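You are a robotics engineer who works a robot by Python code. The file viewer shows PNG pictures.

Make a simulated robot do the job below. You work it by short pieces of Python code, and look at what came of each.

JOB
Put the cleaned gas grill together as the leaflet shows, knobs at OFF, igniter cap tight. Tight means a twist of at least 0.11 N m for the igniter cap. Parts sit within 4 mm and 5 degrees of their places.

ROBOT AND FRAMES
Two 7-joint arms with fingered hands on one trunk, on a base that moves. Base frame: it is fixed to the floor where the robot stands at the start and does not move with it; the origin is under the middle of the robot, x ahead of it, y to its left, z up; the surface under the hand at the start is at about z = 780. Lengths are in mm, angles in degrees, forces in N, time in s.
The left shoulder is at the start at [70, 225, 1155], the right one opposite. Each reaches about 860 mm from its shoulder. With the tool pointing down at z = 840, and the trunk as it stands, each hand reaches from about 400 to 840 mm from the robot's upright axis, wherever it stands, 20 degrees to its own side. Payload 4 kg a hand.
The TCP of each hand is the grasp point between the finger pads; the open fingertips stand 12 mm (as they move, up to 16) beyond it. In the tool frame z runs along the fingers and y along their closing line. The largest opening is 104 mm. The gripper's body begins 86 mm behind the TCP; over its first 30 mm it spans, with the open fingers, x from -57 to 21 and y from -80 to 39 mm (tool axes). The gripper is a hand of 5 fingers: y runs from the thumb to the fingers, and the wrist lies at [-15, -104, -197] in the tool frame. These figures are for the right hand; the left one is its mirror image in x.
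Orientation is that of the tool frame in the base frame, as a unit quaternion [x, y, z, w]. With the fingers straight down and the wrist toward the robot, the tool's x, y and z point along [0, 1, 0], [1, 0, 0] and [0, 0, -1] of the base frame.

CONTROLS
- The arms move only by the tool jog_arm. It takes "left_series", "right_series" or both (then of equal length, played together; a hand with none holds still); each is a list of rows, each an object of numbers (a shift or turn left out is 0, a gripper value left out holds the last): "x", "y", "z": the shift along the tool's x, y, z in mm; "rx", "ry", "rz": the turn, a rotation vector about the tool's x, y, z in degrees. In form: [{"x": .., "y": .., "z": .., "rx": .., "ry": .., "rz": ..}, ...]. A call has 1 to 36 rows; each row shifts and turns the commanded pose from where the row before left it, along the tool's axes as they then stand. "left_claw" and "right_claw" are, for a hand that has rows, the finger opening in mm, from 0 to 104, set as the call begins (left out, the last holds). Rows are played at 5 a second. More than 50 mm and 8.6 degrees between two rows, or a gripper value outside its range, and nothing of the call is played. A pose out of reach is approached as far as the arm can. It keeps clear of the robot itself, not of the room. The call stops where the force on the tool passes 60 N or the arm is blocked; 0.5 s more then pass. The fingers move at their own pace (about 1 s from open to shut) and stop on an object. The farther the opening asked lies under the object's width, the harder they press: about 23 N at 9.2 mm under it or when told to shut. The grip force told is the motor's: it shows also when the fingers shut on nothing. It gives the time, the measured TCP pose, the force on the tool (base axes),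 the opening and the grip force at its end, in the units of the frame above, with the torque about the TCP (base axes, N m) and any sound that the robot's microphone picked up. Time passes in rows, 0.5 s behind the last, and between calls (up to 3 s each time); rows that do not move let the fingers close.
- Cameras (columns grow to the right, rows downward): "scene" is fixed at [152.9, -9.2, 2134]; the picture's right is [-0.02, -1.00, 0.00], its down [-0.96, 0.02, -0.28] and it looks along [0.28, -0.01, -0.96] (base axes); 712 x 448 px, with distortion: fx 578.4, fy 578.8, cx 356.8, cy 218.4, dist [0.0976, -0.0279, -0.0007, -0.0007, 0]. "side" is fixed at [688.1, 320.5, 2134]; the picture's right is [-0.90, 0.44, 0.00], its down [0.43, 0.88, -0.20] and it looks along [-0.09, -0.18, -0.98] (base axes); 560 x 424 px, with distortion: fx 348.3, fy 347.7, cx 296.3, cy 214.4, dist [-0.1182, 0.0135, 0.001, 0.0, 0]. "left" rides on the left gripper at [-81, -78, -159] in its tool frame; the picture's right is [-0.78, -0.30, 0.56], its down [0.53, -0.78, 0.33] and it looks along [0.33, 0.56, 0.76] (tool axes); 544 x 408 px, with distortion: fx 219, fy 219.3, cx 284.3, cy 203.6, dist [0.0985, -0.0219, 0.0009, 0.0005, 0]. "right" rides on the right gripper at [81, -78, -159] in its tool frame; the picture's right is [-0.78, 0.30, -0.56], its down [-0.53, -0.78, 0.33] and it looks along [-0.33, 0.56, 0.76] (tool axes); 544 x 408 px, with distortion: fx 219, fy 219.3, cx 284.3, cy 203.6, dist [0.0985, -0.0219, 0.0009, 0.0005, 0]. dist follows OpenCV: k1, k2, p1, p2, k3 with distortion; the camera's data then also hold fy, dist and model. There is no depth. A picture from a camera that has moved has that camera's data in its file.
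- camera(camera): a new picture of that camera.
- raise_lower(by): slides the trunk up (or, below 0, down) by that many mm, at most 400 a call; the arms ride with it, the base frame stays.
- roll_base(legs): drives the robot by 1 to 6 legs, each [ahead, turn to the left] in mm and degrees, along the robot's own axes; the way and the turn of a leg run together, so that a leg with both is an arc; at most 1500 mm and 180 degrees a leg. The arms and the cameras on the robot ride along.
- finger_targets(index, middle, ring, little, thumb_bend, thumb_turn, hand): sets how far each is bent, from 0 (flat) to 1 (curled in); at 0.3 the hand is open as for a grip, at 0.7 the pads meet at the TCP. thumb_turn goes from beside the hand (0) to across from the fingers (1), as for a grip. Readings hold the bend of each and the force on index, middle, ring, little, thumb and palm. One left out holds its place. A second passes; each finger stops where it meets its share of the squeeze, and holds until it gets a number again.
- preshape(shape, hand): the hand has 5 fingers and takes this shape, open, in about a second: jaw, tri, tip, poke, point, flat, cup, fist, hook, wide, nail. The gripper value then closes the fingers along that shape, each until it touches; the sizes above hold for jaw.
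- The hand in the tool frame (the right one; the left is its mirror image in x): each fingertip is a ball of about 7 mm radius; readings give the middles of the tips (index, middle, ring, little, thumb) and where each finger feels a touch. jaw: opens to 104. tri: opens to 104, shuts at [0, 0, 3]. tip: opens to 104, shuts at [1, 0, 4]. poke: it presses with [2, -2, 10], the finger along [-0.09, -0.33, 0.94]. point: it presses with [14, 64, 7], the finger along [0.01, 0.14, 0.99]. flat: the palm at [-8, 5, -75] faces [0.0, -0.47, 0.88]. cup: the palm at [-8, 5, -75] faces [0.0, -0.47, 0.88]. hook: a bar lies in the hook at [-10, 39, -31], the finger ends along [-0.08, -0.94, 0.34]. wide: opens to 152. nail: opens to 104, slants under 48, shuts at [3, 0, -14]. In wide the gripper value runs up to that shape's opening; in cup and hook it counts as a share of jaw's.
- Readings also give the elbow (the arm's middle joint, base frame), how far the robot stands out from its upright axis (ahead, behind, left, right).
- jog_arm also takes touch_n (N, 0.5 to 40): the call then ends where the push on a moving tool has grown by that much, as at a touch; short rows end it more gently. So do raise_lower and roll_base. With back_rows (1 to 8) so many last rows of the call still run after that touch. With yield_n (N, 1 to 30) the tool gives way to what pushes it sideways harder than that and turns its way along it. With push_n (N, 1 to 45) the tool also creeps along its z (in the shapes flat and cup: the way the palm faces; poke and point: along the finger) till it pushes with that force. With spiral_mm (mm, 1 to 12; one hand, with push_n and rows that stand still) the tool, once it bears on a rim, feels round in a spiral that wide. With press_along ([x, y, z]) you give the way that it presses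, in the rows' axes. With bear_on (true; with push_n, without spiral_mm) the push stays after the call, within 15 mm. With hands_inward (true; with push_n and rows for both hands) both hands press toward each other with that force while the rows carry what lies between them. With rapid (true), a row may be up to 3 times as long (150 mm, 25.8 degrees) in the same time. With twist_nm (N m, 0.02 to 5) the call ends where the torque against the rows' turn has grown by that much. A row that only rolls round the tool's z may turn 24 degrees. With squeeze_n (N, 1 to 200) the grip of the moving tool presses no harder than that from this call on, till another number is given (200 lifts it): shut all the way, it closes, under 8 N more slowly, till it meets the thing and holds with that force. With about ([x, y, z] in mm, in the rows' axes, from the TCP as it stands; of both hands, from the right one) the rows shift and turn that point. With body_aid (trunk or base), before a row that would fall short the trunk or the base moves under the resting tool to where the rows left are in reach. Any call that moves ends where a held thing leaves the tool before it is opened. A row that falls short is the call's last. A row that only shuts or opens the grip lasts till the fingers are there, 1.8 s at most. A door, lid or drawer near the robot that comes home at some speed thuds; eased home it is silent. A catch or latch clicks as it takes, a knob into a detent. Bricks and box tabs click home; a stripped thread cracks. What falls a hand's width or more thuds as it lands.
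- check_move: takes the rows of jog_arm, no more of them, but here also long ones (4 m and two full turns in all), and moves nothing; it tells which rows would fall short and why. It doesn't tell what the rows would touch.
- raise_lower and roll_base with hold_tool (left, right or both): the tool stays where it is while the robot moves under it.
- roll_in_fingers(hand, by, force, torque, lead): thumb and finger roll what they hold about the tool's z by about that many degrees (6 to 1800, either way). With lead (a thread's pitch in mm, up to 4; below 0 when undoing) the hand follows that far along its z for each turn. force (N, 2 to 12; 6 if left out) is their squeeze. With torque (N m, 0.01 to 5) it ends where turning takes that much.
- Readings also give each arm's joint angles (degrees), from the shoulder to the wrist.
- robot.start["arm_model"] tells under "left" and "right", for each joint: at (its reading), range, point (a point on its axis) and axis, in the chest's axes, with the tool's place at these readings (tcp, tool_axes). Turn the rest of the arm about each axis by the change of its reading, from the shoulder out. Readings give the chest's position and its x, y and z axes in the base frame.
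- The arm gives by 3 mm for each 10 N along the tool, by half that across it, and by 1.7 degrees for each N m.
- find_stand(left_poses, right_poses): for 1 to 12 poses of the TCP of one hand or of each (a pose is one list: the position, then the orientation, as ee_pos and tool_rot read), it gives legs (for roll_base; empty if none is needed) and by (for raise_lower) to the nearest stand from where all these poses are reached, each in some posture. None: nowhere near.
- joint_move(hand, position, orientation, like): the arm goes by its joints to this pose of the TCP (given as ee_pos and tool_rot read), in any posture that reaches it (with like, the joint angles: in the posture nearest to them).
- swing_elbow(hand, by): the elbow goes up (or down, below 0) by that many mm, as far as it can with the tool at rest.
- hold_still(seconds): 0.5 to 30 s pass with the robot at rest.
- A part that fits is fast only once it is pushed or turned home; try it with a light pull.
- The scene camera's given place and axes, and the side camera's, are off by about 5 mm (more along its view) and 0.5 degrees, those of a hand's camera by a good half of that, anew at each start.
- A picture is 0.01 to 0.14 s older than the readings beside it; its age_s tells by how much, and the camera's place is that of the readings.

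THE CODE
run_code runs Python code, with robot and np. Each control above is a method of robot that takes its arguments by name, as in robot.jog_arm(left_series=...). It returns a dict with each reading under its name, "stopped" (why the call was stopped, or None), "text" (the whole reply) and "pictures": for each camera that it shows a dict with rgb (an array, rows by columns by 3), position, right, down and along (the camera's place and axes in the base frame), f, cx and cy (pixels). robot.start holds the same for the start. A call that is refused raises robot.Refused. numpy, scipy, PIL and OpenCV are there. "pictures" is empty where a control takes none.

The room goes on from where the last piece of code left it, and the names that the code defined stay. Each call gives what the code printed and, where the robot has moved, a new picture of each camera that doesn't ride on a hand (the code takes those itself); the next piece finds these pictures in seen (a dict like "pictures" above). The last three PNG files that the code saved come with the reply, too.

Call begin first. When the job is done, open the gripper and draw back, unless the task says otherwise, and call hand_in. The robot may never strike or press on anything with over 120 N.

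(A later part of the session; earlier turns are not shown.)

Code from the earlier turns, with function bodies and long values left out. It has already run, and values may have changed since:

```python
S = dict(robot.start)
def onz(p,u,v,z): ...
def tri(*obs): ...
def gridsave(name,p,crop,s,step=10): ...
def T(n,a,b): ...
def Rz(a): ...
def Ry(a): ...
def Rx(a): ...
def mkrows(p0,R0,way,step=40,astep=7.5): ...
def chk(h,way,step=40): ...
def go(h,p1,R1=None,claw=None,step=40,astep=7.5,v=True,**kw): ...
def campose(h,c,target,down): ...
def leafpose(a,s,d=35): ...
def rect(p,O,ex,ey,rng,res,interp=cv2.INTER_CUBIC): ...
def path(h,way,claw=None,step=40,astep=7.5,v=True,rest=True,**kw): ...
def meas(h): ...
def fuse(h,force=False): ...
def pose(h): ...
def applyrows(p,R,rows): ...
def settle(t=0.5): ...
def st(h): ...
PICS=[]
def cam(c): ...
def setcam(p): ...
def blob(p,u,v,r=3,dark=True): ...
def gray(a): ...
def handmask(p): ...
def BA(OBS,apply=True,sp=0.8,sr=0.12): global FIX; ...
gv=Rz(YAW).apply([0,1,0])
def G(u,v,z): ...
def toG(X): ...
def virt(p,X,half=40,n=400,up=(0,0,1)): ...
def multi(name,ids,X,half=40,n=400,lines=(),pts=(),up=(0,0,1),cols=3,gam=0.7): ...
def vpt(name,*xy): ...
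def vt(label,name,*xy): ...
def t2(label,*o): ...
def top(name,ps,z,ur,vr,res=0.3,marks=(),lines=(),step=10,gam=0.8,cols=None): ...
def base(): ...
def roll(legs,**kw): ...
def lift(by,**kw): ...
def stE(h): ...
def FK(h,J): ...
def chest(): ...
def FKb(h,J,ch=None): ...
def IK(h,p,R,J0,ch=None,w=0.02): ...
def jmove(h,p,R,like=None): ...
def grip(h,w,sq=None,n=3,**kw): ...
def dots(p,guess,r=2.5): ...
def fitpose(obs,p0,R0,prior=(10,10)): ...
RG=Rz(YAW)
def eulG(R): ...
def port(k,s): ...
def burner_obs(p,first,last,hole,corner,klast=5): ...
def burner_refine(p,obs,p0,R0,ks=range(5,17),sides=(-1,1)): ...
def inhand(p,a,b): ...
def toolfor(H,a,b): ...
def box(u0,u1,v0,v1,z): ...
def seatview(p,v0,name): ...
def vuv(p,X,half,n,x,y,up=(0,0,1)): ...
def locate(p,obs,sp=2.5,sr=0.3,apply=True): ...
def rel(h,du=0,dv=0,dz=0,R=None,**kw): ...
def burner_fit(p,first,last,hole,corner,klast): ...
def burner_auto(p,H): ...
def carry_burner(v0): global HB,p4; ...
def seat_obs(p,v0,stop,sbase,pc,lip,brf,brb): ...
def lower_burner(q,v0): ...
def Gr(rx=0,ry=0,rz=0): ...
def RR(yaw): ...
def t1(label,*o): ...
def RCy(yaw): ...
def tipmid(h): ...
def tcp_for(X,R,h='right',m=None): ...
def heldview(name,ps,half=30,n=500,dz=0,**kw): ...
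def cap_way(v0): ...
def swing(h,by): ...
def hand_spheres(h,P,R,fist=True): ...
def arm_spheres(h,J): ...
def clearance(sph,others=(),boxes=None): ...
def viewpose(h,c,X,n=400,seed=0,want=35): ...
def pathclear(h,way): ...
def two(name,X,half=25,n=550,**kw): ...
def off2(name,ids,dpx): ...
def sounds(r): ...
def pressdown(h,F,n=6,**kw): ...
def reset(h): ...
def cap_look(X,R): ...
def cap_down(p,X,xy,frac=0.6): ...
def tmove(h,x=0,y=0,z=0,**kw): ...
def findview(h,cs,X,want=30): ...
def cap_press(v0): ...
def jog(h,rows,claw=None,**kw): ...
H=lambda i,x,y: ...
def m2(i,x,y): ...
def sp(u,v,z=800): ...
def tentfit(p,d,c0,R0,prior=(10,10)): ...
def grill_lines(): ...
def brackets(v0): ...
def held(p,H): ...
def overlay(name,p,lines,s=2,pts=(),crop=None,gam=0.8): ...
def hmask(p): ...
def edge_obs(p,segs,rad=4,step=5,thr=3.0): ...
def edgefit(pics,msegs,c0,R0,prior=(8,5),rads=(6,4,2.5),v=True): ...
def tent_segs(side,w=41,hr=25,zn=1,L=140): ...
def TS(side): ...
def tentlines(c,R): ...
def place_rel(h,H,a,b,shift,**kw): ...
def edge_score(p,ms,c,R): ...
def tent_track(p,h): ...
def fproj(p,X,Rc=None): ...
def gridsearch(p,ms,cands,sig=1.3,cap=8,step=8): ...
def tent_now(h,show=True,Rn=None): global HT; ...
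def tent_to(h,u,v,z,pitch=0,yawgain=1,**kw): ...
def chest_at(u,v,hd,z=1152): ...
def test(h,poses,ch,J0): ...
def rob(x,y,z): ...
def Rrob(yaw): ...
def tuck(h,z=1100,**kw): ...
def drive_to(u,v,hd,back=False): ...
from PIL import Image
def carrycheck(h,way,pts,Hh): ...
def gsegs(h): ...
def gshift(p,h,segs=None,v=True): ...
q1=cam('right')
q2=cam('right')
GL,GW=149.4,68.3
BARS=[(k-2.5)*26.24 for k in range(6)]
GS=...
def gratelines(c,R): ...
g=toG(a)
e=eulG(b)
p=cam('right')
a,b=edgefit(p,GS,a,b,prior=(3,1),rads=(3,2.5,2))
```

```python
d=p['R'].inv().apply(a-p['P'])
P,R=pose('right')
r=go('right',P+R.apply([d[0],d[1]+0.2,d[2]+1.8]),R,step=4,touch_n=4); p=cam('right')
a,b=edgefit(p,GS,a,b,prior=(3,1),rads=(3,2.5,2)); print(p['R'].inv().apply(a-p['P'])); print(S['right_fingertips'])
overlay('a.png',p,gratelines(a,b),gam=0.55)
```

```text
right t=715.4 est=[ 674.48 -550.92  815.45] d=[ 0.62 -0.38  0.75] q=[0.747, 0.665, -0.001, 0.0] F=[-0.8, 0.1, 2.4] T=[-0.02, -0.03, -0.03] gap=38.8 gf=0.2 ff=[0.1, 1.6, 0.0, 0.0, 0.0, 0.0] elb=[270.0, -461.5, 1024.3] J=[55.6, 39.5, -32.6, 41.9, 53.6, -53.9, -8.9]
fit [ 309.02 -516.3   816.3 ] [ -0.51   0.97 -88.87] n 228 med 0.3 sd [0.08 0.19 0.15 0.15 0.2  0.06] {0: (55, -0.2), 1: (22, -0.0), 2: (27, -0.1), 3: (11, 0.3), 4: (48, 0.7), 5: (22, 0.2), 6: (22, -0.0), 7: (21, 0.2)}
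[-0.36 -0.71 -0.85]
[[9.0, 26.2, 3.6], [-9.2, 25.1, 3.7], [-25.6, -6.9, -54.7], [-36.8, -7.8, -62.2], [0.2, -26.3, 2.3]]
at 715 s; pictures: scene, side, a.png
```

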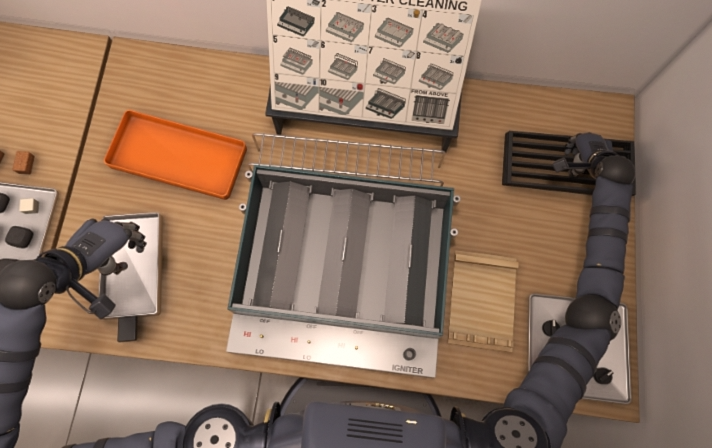

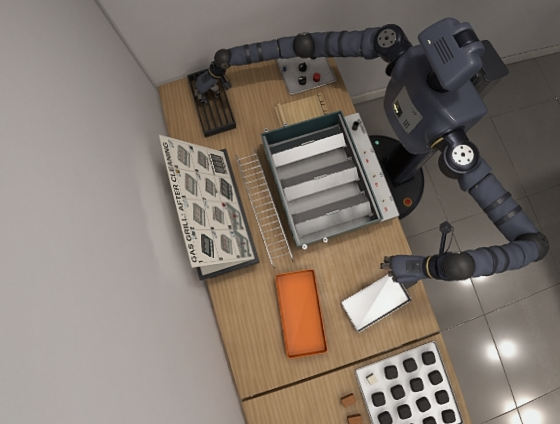

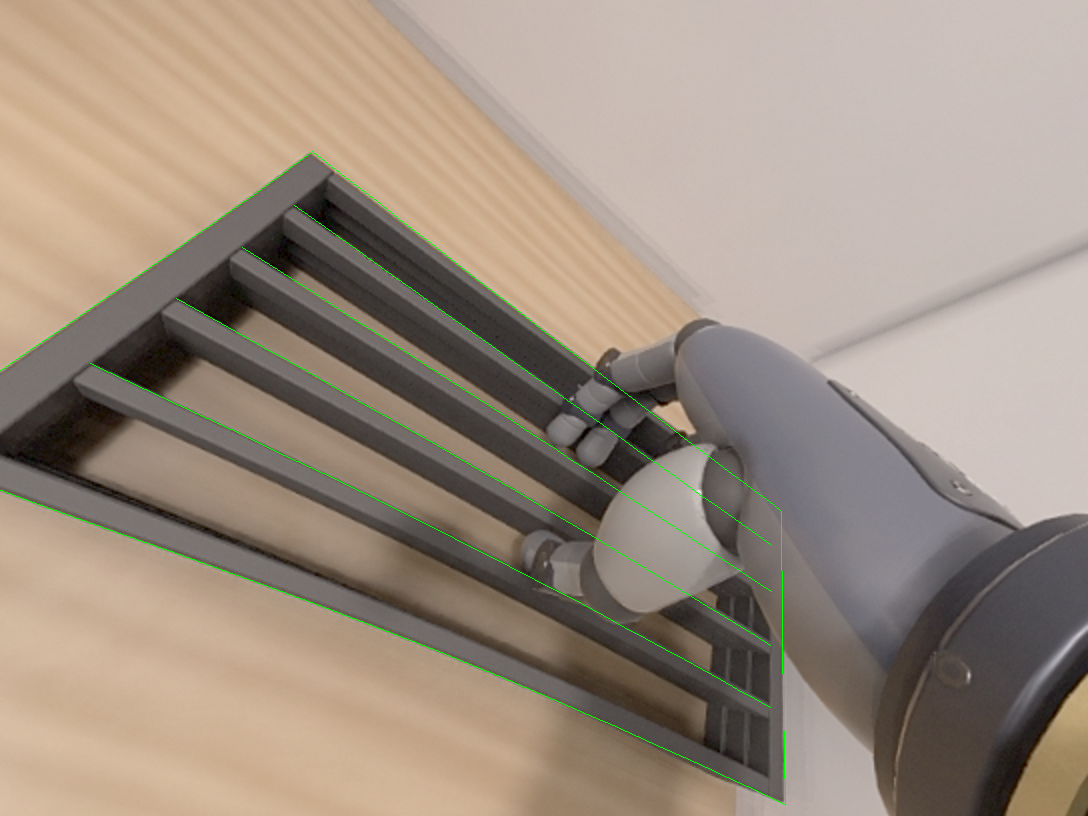

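```python
grip('right',34)
tmove('right',x=-0.3,y=-0.6,z=1.5); st('right')
r=grip('right',18,200,n=5)
r=rel('right',0,0,12,step=3); p=cam('right')
a,b=edgefit(p,GS,a+[0,0,12],b,prior=(3,2),rads=(4,3,2.5,2)); print(p['R'].inv().apply(a-p['P'])); print(S['right_fingertips'])
overlay('a.png',p,gratelines(a,b),gam=0.55)
```

```text
right t=717.1 est=[ 674.48 -550.92  815.45] d=[ 0.82 -0.28  0.55] q=[0.746, 0.666, -0.001, 0.0] F=[-0.5, 0.5, 0.1] T=[0.01, 0.0, -0.03] gap=34.0 gf=0.0 ff=[0.1, 0.5, 0.0, 0.0, 0.0, 0.0] elb=[270.0, -461.5, 1024.3] J=[55.6, 39.5, -32.6, 41.8, 53.6, -54.0, -9.0]
   tips [[7.3, 23.8, 3.7], [-8.7, 24.1, 3.4], [-25.6, -6.9, -54.7], [-37.4, -8.2, -60.9], [-0.4, -25.0, 2.9]]
right t=718.4 est=[ 673.79 -550.62  814.3 ] d=[-0.19  1.52  1.  ] q=[0.746, 0.666, -0.001, 0.002] F=[-0.6, 0.1, 1.8] T=[-0.01, -0.01, -0.04] gap=34.6 gf=0.1 ff=[0.3, 1.8, 0.0, 0.0, 0.1, 0.0] elb=[272.0, -462.8, 1022.0] J=[55.3, 39.7, -32.5, 42.2, 53.6, -53.9, -8.8]
right t=720.4 est=[ 673.79 -550.62  814.3 ] d=[0.21 1.52 0.5 ] q=[0.746, 0.666, 0.0, 0.001] F=[-1.1, 2.6, -0.3] T=[0.0, -0.03, 0.06] gap=27.0 gf=22.5 ff=[9.7, 11.4, 0.0, 0.0, 19.9, 0.0] elb=[272.0, -462.8, 1022.0] J=[55.4, 39.6, -32.4, 41.9, 53.8, -53.8, -9.3]
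   tips [[8.2, 22.5, 3.9], [-9.0, 22.0, 4.3], [-25.1, -6.1, -64.5], [-36.0, -5.7, -70.7], [-0.4, -19.8, 3.1]]
right t=722.8 est=[ 673.79 -550.62  826.3 ] d=[ 0.61 -0.58 -0.8 ] q=[0.746, 0.666, -0.001, 0.0] F=[-0.1, 0.8, -11.0] T=[0.01, 0.02, 0.0] gap=26.2 gf=20.6 ff=[8.2, 8.7, 0.0, 0.0, 16.8, 0.0] elb=[270.2, -469.9, 1024.9] J=[55.7, 40.4, -32.4, 44.1, 53.2, -55.7, -7.7]
fit [ 308.91 -516.59  827.5 ] [ -0.92   0.2  -88.85] n 225 med 0.45 sd [0.13 0.21 0.18 0.17 0.21 0.07] {0: (48, -0.8), 1: (23, 0.0), 2: (27, -0.1), 3: (11, 0.4), 4: (51, 0.6), 5: (22, 0.1), 6: (21, 0.2), 7: (22, -0.1)}
[-0.87 -0.1  -1.2 ]
[[8.2, 22.5, 3.9], [-9.0, 22.0, 4.3], [-24.8, -4.4, -66.4], [-36.9, -4.5, -69.8], [-0.4, -19.8, 3.1]]
at 723 s; pictures: scene, side, a.png
```

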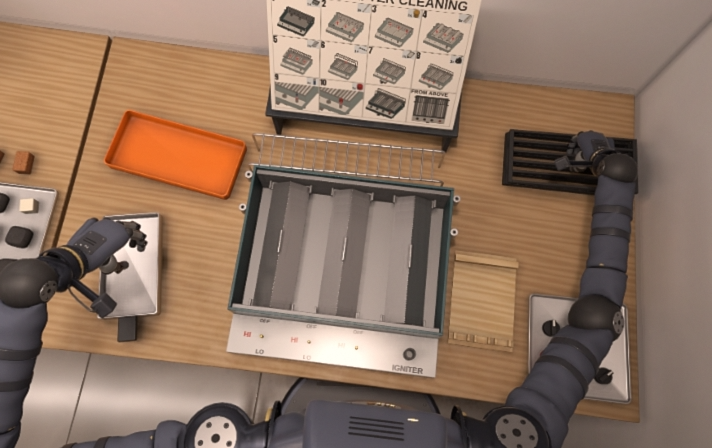

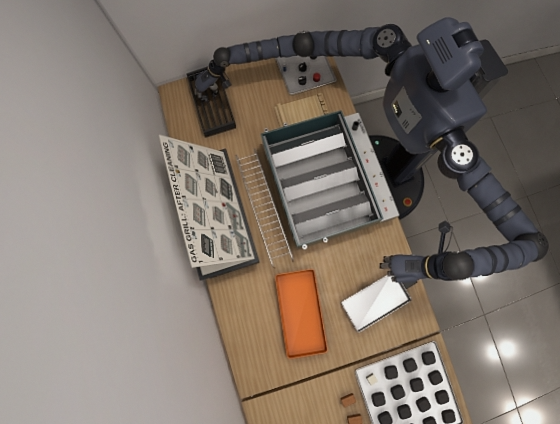

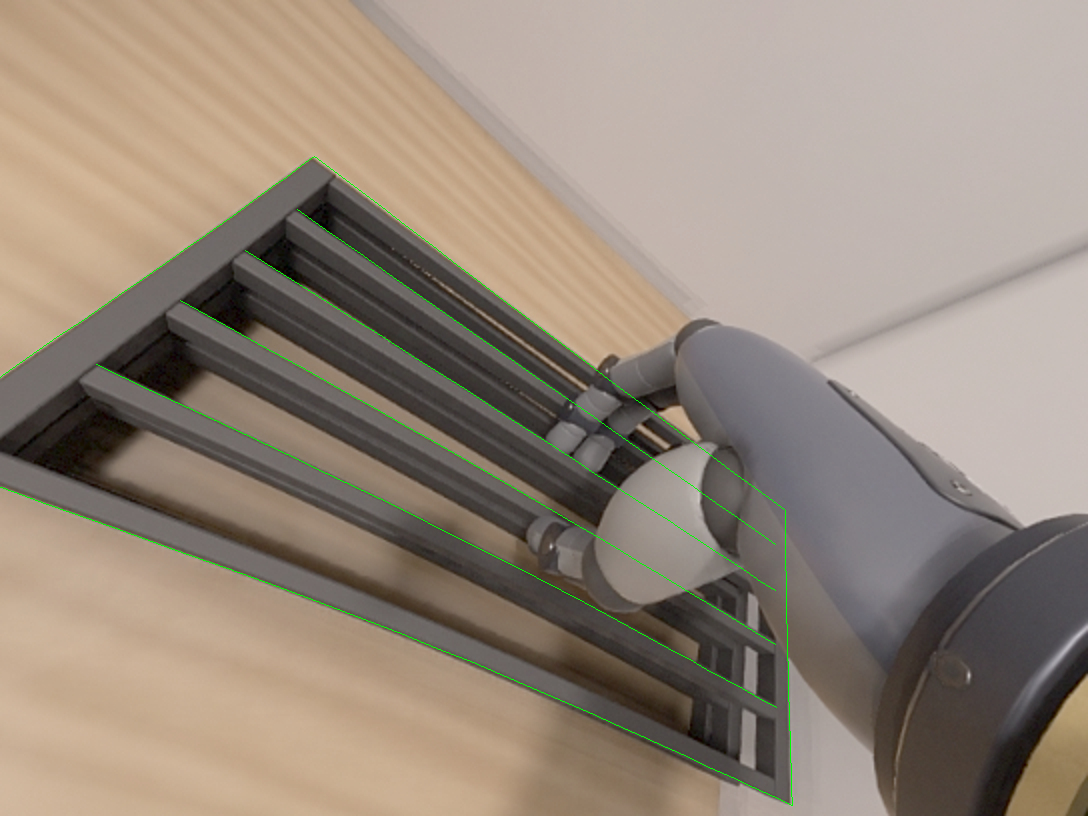

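```python
def grate_now(show=True,name='a.png',grill=False,rads=(4,3,2.5,2)):
    global HG
    p=cam('right'); a,b=held(p,HG)
    a,b=edgefit(p,GS,a,b,prior=(3,2),rads=rads); HG=inhand(p,a,b)
    print('   in hand',HG[0],(RR(90)*HG[1]*RG.inv()).as_rotvec(degrees=True),'corners',[toG(a+b.apply([x*GL,y*GW,0])).round(1).tolist() for x,y in ((-1,-1),(-1,1),(1,1),(1,-1))])
    if show: overlay(name,p,gratelines(a,b)+(grill_lines()[1:2] if grill else []),gam=0.55)
    return p,a,b
HG=inhand(p,a,b)
r=grip('right',0,200,n=3)
r=rel('right',0,10,35,step=6)
grate_now(False); settle(2); grate_now(); st('right')
```

```text
right t=724.1 est=[ 673.79 -550.62  826.3 ] d=[ 0.61 -0.78 -0.8 ] q=[0.746, 0.666, -0.001, 0.0] F=[0.4, -0.2, -9.7] T=[0.0, 0.03, 0.01] gap=25.6 gf=22.8 ff=[9.3, 10.1, 0.1, 0.1, 19.2, 0.1] elb=[270.2, -469.9, 1024.9] J=[55.7, 40.4, -32.4, 44.1, 53.3, -55.7, -7.7]
   tips [[8.2, 22.5, 3.9], [-9.0, 22.0, 4.3], [-24.8, -4.4, -66.4], [-36.9, -4.5, -69.8], [-0.3, -20.8, 3.4]]
right t=726.4 est=[ 675.17 -540.71  861.3 ] d=[0.43 0.51 0.1 ] q=[0.747, 0.664, -0.002, -0.001] F=[0.8, -0.2, -10.3] T=[0.0, 0.01, -0.01] gap=25.6 gf=22.7 ff=[9.2, 10.2, 0.0, 0.0, 19.1, 0.1] elb=[266.6, -474.7, 1033.1] J=[56.7, 42.0, -32.4, 50.2, 51.9, -60.6, -3.5]
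fit [ 308.88 -506.44  861.94] [ -0.11  -1.51 -88.37] n 225 med 0.32 sd [0.09 0.2  0.16 0.16 0.19 0.04] {0: (52, -0.3), 1: (23, 0.0), 2: (27, -0.0), 3: (10, 0.3), 4: (47, 0.8), 5: (22, -0.0), 6: (22, -0.1), 7: (22, 0.1)}
   in hand [-0.73 -0.12 -0.64] [-0.3  -1.42  0.39] corners [[236.4, -359.1, 858.1], [372.9, -355.2, 857.9], [381.4, -653.8, 865.7], [244.9, -657.7, 866.0]]
fit [ 308.88 -506.45  861.92] [ -0.1   -1.42 -88.34] n 224 med 0.31 sd [0.09 0.2  0.15 0.16 0.19 0.04] {0: (51, -0.3), 1: (23, -0.0), 2: (27, -0.0), 3: (10, 0.3), 4: (48, 0.8), 5: (22, 0.0), 6: (22, -0.1), 7: (21, 0.0)}
   in hand [-0.73 -0.13 -0.62] [-0.28 -1.33  0.41] corners [[236.3, -359.1, 858.3], [372.8, -355.2, 858.1], [381.5, -653.8, 865.5], [244.9, -657.7, 865.7]]
right t=728.4 est=[ 675.17 -540.71  861.3 ] d=[ 0.53  0.51 -0.  ] q=[0.747, 0.664, -0.002, -0.001] F=[-0.1, 0.0, -9.6] T=[-0.01, 0.03, 0.01] gap=25.6 gf=23.3 ff=[9.2, 10.0, 0.0, 0.1, 19.0, 0.1] elb=[266.6, -474.7, 1033.1] J=[56.7, 42.0, -32.4, 50.2, 51.9, -60.6, -3.5]
at 728 s; pictures: scene, side, a.png
```

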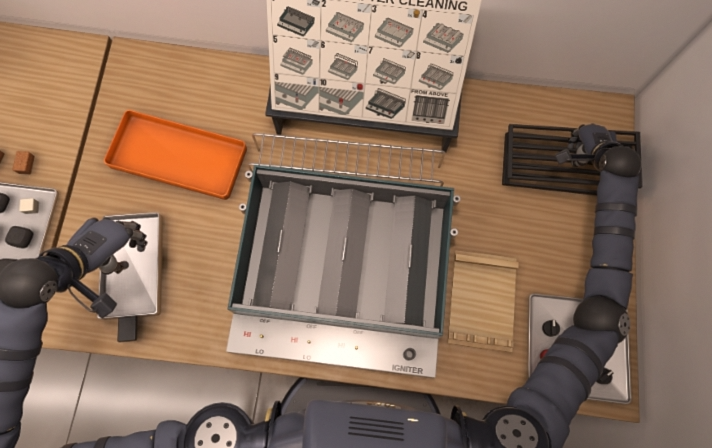

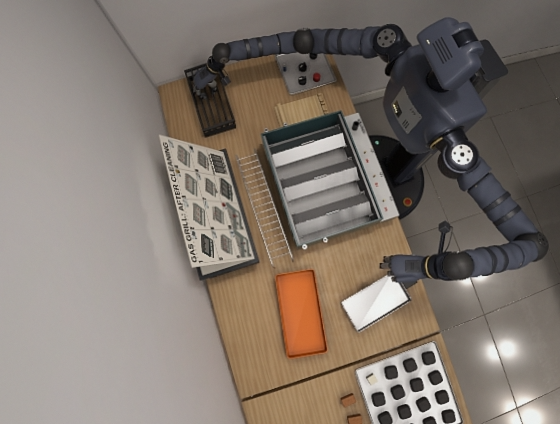

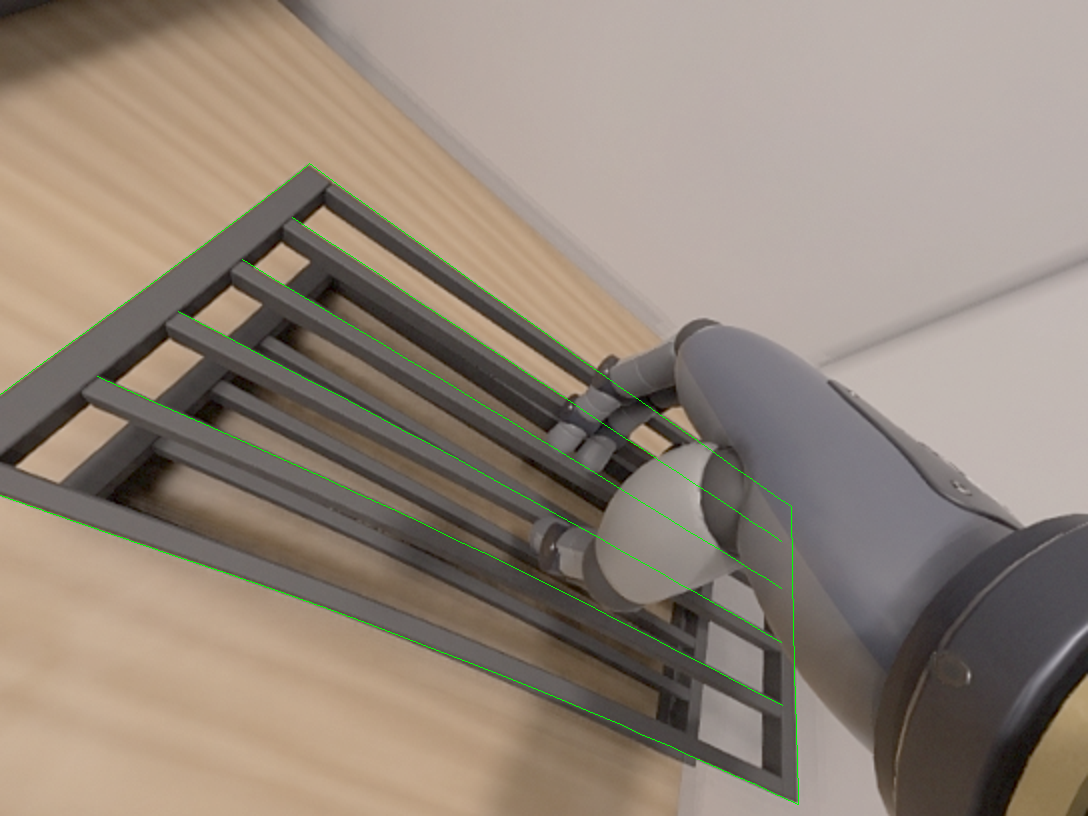

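```python
P,R=pose('right')
path('right',[(P+gv*40+[0,0,15],Rz(5)*R),(P+gv*20+[0,0,0],R),(P+gv*50+[0,0,20],Rz(3)*R)],step=10,astep=2)
grate_now()
GP=[(x,y,-12) for x in np.linspace(-GL,GL,8) for y in (-GW,GW)]
wayG=[(G(290,-460,930),RR(4)),(G(240,-420,1000),RR(10)),(G(110,-270,1005),RR(45)),(G(0,-140,1000),RR(90))]
carrycheck('right',wayG,GP,HG)
```

```text
STOPPED stopped in row 9 (right hand): the held thing left the tool; the commanded pose is now the measured one
right t=731.1 est=[ 679.3 -515.2  869.8] d=[-0.3 -0.5  0.1] q=[0.743, 0.67, 0.004, 0.002] F=[0.8, -0.5, -1.0] T=[0.01, -0.01, -0.01] gap=0.0 gf=23.3 ff=[0.0, 0.0, 0.1, 0.0, 0.0, 0.0] elb=[265.8, -477.1, 1028.8] J=[56.7, 42.0, -34.3, 54.2, 51.6, -61.5, 0.4]
   err [ 2.76 24.01 11.5 ]
fit [ 310.51 -496.91  870.  ] [ -0.62   2.77 -86.56] n 152 med 0.63 sd [0.2  3.32 0.84 0.46 0.4  0.12] {0: (35, -0.1), 2: (20, -0.0), 3: (1, -0.0), 4: (41, -0.0), 5: (20, -0.0), 6: (17, -0.0), 7: (18, -0.2)}
   in hand [-17.05   0.34  -0.25] [-0.76  2.72  1.43] corners [[233.4, -352.1, 878.0], [369.7, -343.8, 876.5], [387.6, -641.7, 862.0], [251.3, -650.0, 863.5]]
[ 303. -473.  890.] 32 97 [-108. -502. 1034.] 0 [ 57.  43. -34.  59.  51. -65.   2.]
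[ 297. -467.  910.] 37 117 [-110. -508. 1039.] 0 [ 57.  44. -34.  62.  52. -68.   4.]
[ 290. -460.  930.] 43 137 [-111. -512. 1044.] 0 [ 58.  45. -33.  65.  52. -71.   5.]
[ 277. -450.  948.] 52 152 [-116. -518. 1045.] 0 [ 58.  47. -32.  71.  53. -74.   6.]
[ 265. -440.  965.] 61 159 [-120. -524. 1048.] 0 [ 58.  48. -32.  75.  54. -77.   7.]
[ 252. -430.  983.] 70 167 [-123. -529. 1052.] 0 [ 58.  49. -31.  79.  55. -80.   8.]
[ 240. -420. 1000.] 79 174 [-125. -533. 1056.] 0 [ 58.  50. -31.  83.  56. -82.   9.]
[ 224. -401. 1001.] 70 176 [-131. -536. 1051.] 0 [ 56.  51. -29.  87.  59. -83.   8.]
[ 207. -382. 1001.] 62 155 [-136. -538. 1048.] 0 [ 55.  51. -29.  91.  61. -84.   7.]
[ 191. -364. 1002.] 55 134 [-139. -541. 1045.] 0 [ 54.  52. -29.  95.  63. -84.   7.]
[ 175. -345. 1003.] 42 115 [-142. -541. 1042.] 0 [ 53.  52. -28.  99.  65. -85.   6.]
[ 159. -326. 1003.] 40 98 [-143. -541. 1040.] 0 [ 52.  52. -28. 102.  67. -86.   5.]
[ 142. -307. 1004.] 39 83 [-143. -539. 1036.] 0 [ 51.  51. -28. 105.  69. -86.   4.]
[ 126. -289. 1004.] 38 72 [-142. -537. 1033.] 0 [ 51.  51. -28. 108.  71. -87.   3.]
[ 110. -270. 1005.] 37 63 [-140. -533. 1030.] 0 [ 51.  50. -28. 111.  73. -88.   2.]
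[  99. -257. 1005.] 36 58 [-138. -530. 1028.] 0 [ 51.  49. -28. 112.  74. -88.   0.]
[  88. -244. 1004.] 34 55 [-135. -526. 1026.] 0 [ 51.  48. -29. 113.  76. -89.  -2.]
[  77. -231. 1004.] 33 54 [-131. -521. 1023.] 0 [ 51.  47. -29. 114.  78. -89.  -4.]
[  66. -218. 1003.] 33 54 [-127. -516. 1022.] 0 [ 51.  46. -30. 115.  80. -89.  -6.]
[  55. -205. 1003.] 31 54 [-123. -511. 1021.] 0 [ 52.  45. -32. 116.  81. -90.  -8.]
[  44. -192. 1002.] 30 53 [-118. -506. 1021.] 0 [ 53.  44. -33. 116.  83. -90. -10.]
[  33. -179. 1002.] 30 53 [-113. -498. 1019.] 0 [ 53.  42. -34. 117.  84. -90. -12.]
[  22. -166. 1001.] 27 52 [-107. -491. 1019.] 0 [ 54.  41. -36. 117.  86. -90. -13.]
[  11. -153. 1001.] 27 52 [-101. -481. 1017.] 0 [ 55.  39. -37. 117.  87. -91. -15.]
[  -0. -140. 1000.] 25 51 [ -95. -471. 1015.] 0 [ 55.  37. -38. 118.  88. -92. -17.]
at 731 s; pictures: scene, side, a.png
```

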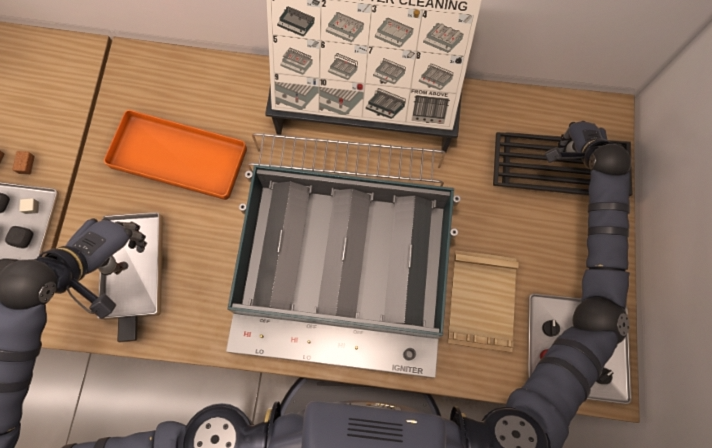

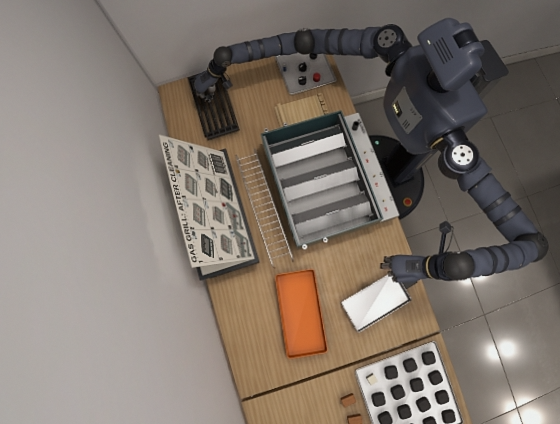

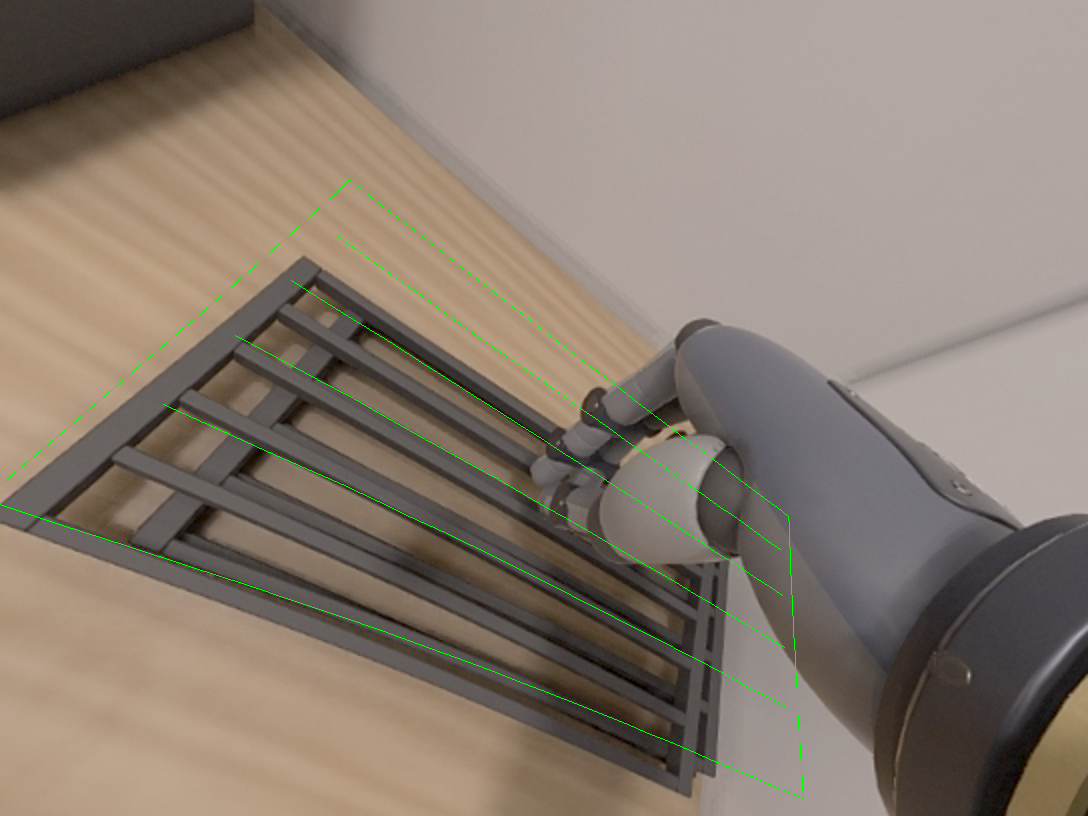

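```python
grip('right',91); p=cam('right')
cands=[(G(310+du,-490+dv,817),RG*Rz(-88+y)) for du in np.arange(-16,17,2) for dv in np.arange(-20,21,2) for y in np.arange(-6,6.1,1)]
s=gridsearch(p,GS,cands); c,R=cands[int(np.argmax(s))]
a,b=edgefit(p,GS,c,R,prior=(3,1),rads=(3,2.5,2))
overlay('a.png',p,gratelines(a,b),gam=0.55)
top('b.png',[p],805,(225,395),(-675,-325),res=0.3,gam=0.5)
pp=PICS[p['id']-2]; print(pp['id'],toG(pp['P']))
im=Image.fromarray((255*(pp['rgb']/255.)**0.5).astype(np.uint8)).crop((240,160,360,320)).resize((840,1120),Image.BICUBIC); im.save('c.png')
print([k for k in S.keys()])
```

```text
right t=733.8 est=[ 679.01 -515.49  868.35] d=[-0.21 -0.21 -1.05] q=[0.743, 0.67, 0.004, 0.002] F=[0.3, -0.6, 1.5] T=[0.01, 0.0, -0.01] gap=89.3 gf=0.0 ff=[0.1, 0.0, 0.0, 0.0, 0.0, 0.1] elb=[265.9, -474.1, 1032.0] J=[56.7, 41.9, -34.3, 53.8, 51.6, -61.2, 0.2]
   tips [[9.5, 53.2, 4.0], [-9.1, 52.4, 4.2], [-25.3, -6.1, -55.2], [-36.1, -7.9, -62.3], [-0.2, -53.9, 3.4]]
fit [ 296.08 -486.13  818.66] [ -2.34   2.87 -87.69] n 181 med 0.43 sd [0.22 0.4  0.41 0.44 0.46 0.13] {0: (17, 1.5), 1: (24, -0.1), 2: (26, 0.1), 3: (11, -0.2), 4: (38, -0.4), 5: (22, 0.1), 6: (21, -0.2), 7: (22, -0.1)}
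159 [ 308.99 -505.72  861.3 ]
['stopped', 'text', 't', 'left_ee_pos', 'left_tool_rot', 'left_ft_force', 'left_wrist_torque', 'left_finger_gap', 'left_grip_force', 'left_shape', 'left_bend', 'left_finger forces', 'left_fingertips', 'left_joint angles', 'left_elbow', 'right_ee_pos', 'right_tool_rot', 'right_ft_force', 'right_wrist_torque', 'right_finger_gap', 'right_grip_force', 'right_shape', 'right_bend', 'right_finger forces', 'right_fingertips', 'right_joint angles', 'right_elbow', 'trunk travel left (down, up)', 'robot x, y, heading', 'stands out', 'chest position', 'chest axes', 'pictures', 'arm_model', "left joints allow a turn about the tool's z of", 'left_mean force', 'right_mean force', "right joints allow a turn about the tool's z of", 'right_touch', 'stopped in row 9 (right hand)', 'stopped in row 8 (right hand)', 'stopped in row 12 (right hand)', 'stopped in row 7 (right hand)', 'heard', 'stopped in row 6 (right hand)', 'stopped in row 5 (right hand)', 'left_touch', 'stopped in row 10 (left hand)', 'stopped in row 6 (left hand)', 'stopped in row 2 (left hand)']
at 734 s; pictures: scene, side, a.png, b.png, c.png
```

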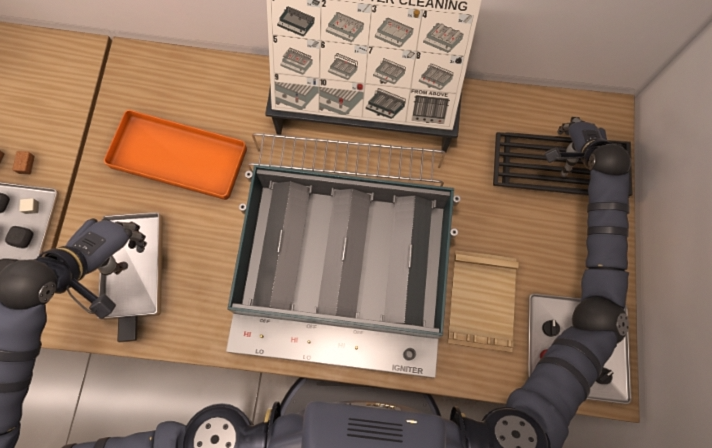

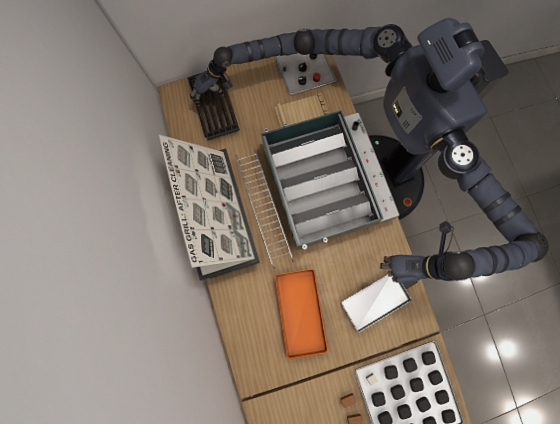

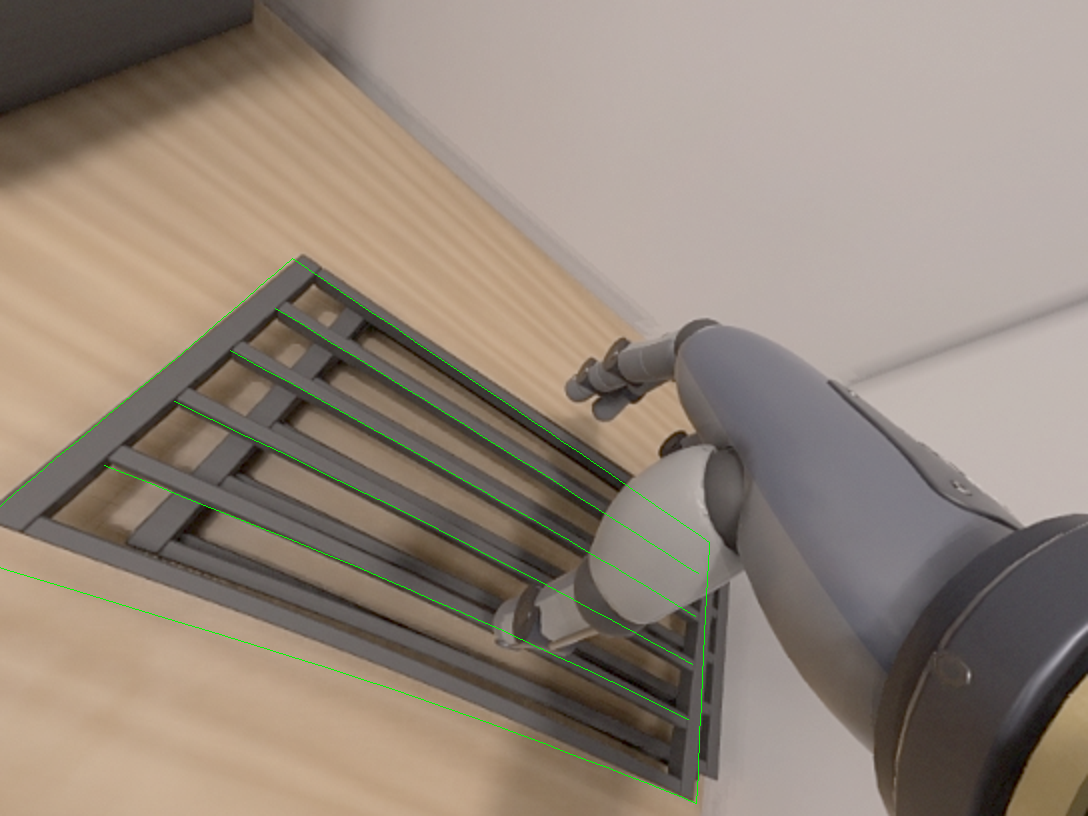

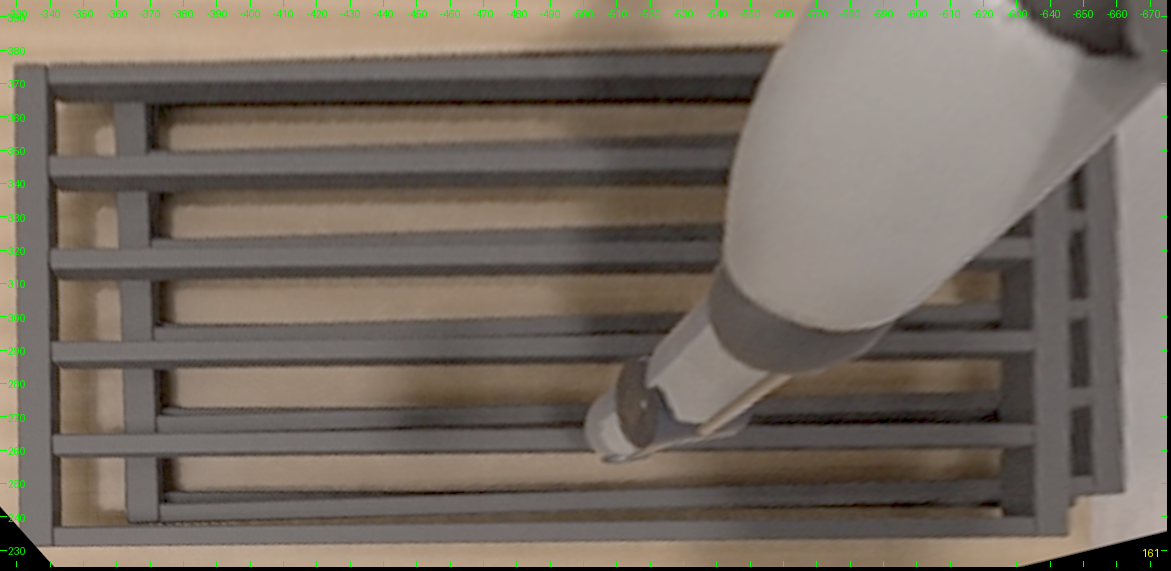

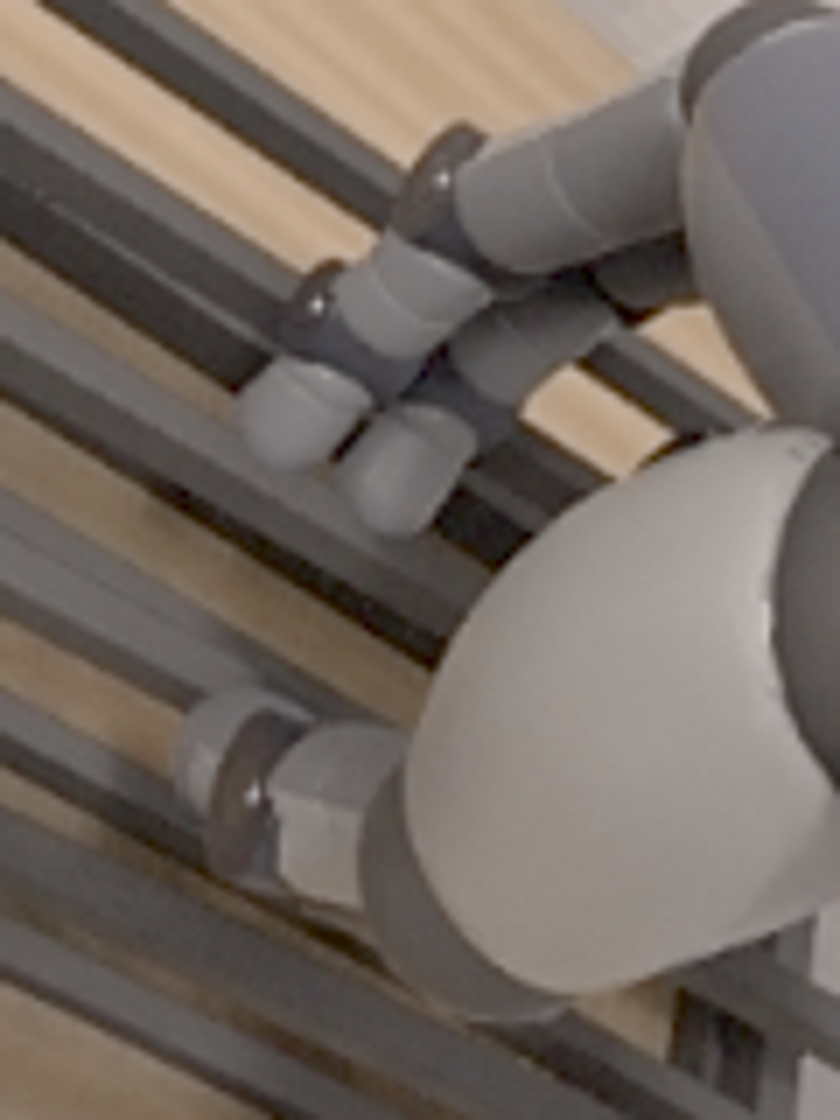

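```python
def grate_guess(p,px,z):
    FL,NL,NR=[onz(p,*m2(0,*q),z) for q in px]; c=(FL+NR)/2; d=toG(NR)-toG(NL); print(np.linalg.norm(FL-NL),np.linalg.norm(NR-NL))
    return c,RG*Rz(np.degrees(np.arctan2(d[1],d[0])))
c,R=grate_guess(p,[(302,255),(-10,515),(683,795)],817)
a,b=edgefit(p,GS,c,R,prior=(3,1),rads=(4,3,2.5,2))
g=toG(a); e=eulG(b)
go('right',G(g[0]+12.8,g[1],g[2]+22),RR(e[2]+90),step=15); p=cam('right')
a,b=edgefit(p,GS,a,b,prior=(3,1),rads=(3,2.5,2)); print(p['R'].inv().apply(a-p['P']))
overlay('a.png',p,gratelines(a,b),gam=0.55)
```

```text
134.69463074246914 289.3512355054288
fit [ 300.41 -478.21  819.2 ] [  1.13  -1.11 -89.43] n 202 med 0.15 sd [0.15 1.27 0.47 0.3  0.32 0.04] {0: (56, -0.0), 2: (26, -0.0), 3: (10, 0.0), 4: (46, 0.2), 5: (21, -0.4), 6: (21, -0.4), 7: (22, 1.4)}
right t=735.1 est=[ 683.93 -515.56  841.56] d=[ 1.17 -2.24  0.54] q=[0.751, 0.661, -0.002, -0.003] F=[0.1, 0.3, -0.5] T=[-0.01, -0.01, 0.0] gap=89.3 gf=0.0 ff=[0.0, 0.0, 0.1, 0.0, 0.1, 0.0] elb=[275.9, -460.8, 1025.9] J=[56.8, 39.4, -34.8, 48.8, 50.3, -58.5, -0.3]
fit [ 300.02 -482.62  817.35] [  0.95  -0.99 -89.47] n 216 med 0.2 sd [0.05 0.18 0.18 0.17 0.22 0.04] {0: (48, -0.0), 1: (22, -0.1), 2: (25, 0.0), 3: (9, 0.1), 4: (47, 0.2), 5: (22, -0.4), 6: (21, -0.5), 7: (22, 1.5)}
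[ -2.88 -14.15  24.25]
at 735 s; pictures: scene, side, a.png
```

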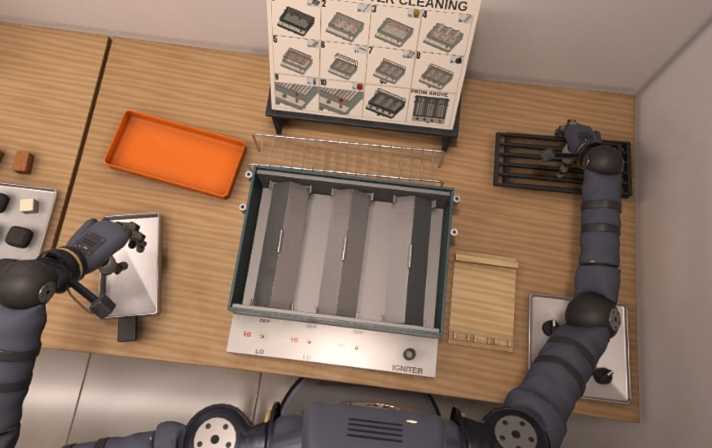

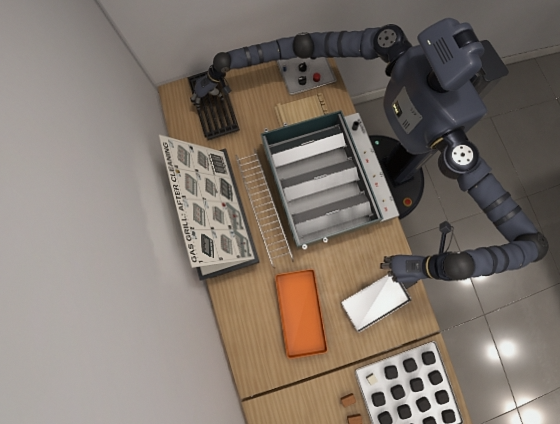

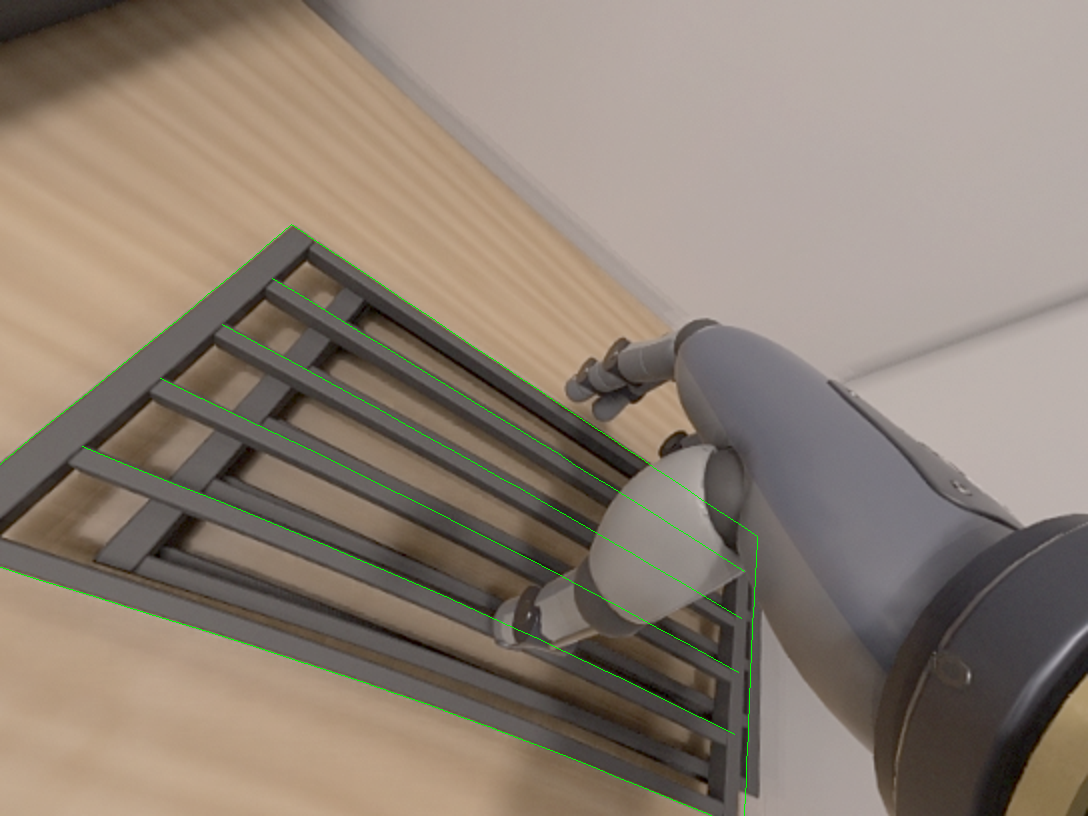

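```python
r=rel('right',-0.5,0,-22,step=1.5,touch_n=3); p=cam('right'); print(S['right_touch'],S['right_fingertips'])
a,b=edgefit(p,GS,a,b,prior=(3,1),rads=(3,2.5,2)); print(p['R'].inv().apply(a-p['P']))
T=[p['P']+p['R'].apply(t) for t in np.array(S['right_fingertips'])[[0,1,4]]]
print([b.inv().apply(t-a).round(1) for t in T])
def circ(c,r,p):
    d=c-p['position']; d/=np.linalg.norm(d); e1=np.cross(d,[1,0,0]); e1/=np.linalg.norm(e1); e2=np.cross(d,e1)
    return [c+r*(np.cos(t)*e1+np.sin(t)*e2) for t in np.linspace(0,2*np.pi,17)]
overlay('a.png',p,gratelines(a,b)+[circ(t,7,p) for t in T],gam=0.5,s=6,crop=(210,150,370,340))
```

```text
STOPPED stopped in row 14 (right hand): the force on the tool changed by as much as was asked; the commanded pose now lies on the row's line, as far along as the tool got
right t=739.0 est=[ 683.57 -515.51  825.62] d=[1.43 1.61 0.28] q=[0.75, 0.661, -0.002, -0.003] F=[-0.4, 0.3, 2.2] T=[-0.02, -0.06, -0.01] gap=89.7 gf=0.0 ff=[0.0, 1.4, 0.1, 0.0, 0.0, 0.0] elb=[272.4, -459.6, 1017.3] J=[55.5, 38.6, -34.6, 47.7, 50.0, -56.4, -0.7]
   err [-0.14  0.02 -6.06]
[None, [-12.4, 54.5, 11.9], None, None, None] [[9.5, 53.2, 4.0], [-8.5, 53.1, 3.8], [-25.3, -6.1, -55.2], [-36.1, -7.9, -62.3], [-0.2, -53.9, 3.4]]
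fit [ 300.29 -484.4   817.45] [  0.71  -0.64 -89.46] n 211 med 0.24 sd [0.05 0.16 0.17 0.15 0.21 0.04] {0: (45, -0.0), 1: (22, -0.0), 2: (25, -0.0), 3: (8, 0.0), 4: (48, 0.2), 5: (21, -0.4), 6: (21, -0.3), 7: (21, 1.1)}
[ -4.67 -13.59   8.2 ]
[array([-14.2,  66.8,   3.4]), array([ 3.8, 66.7,  3.4]), array([ -4.4, -40.2,   5.4])]
at 739 s; pictures: scene, side, a.png
```

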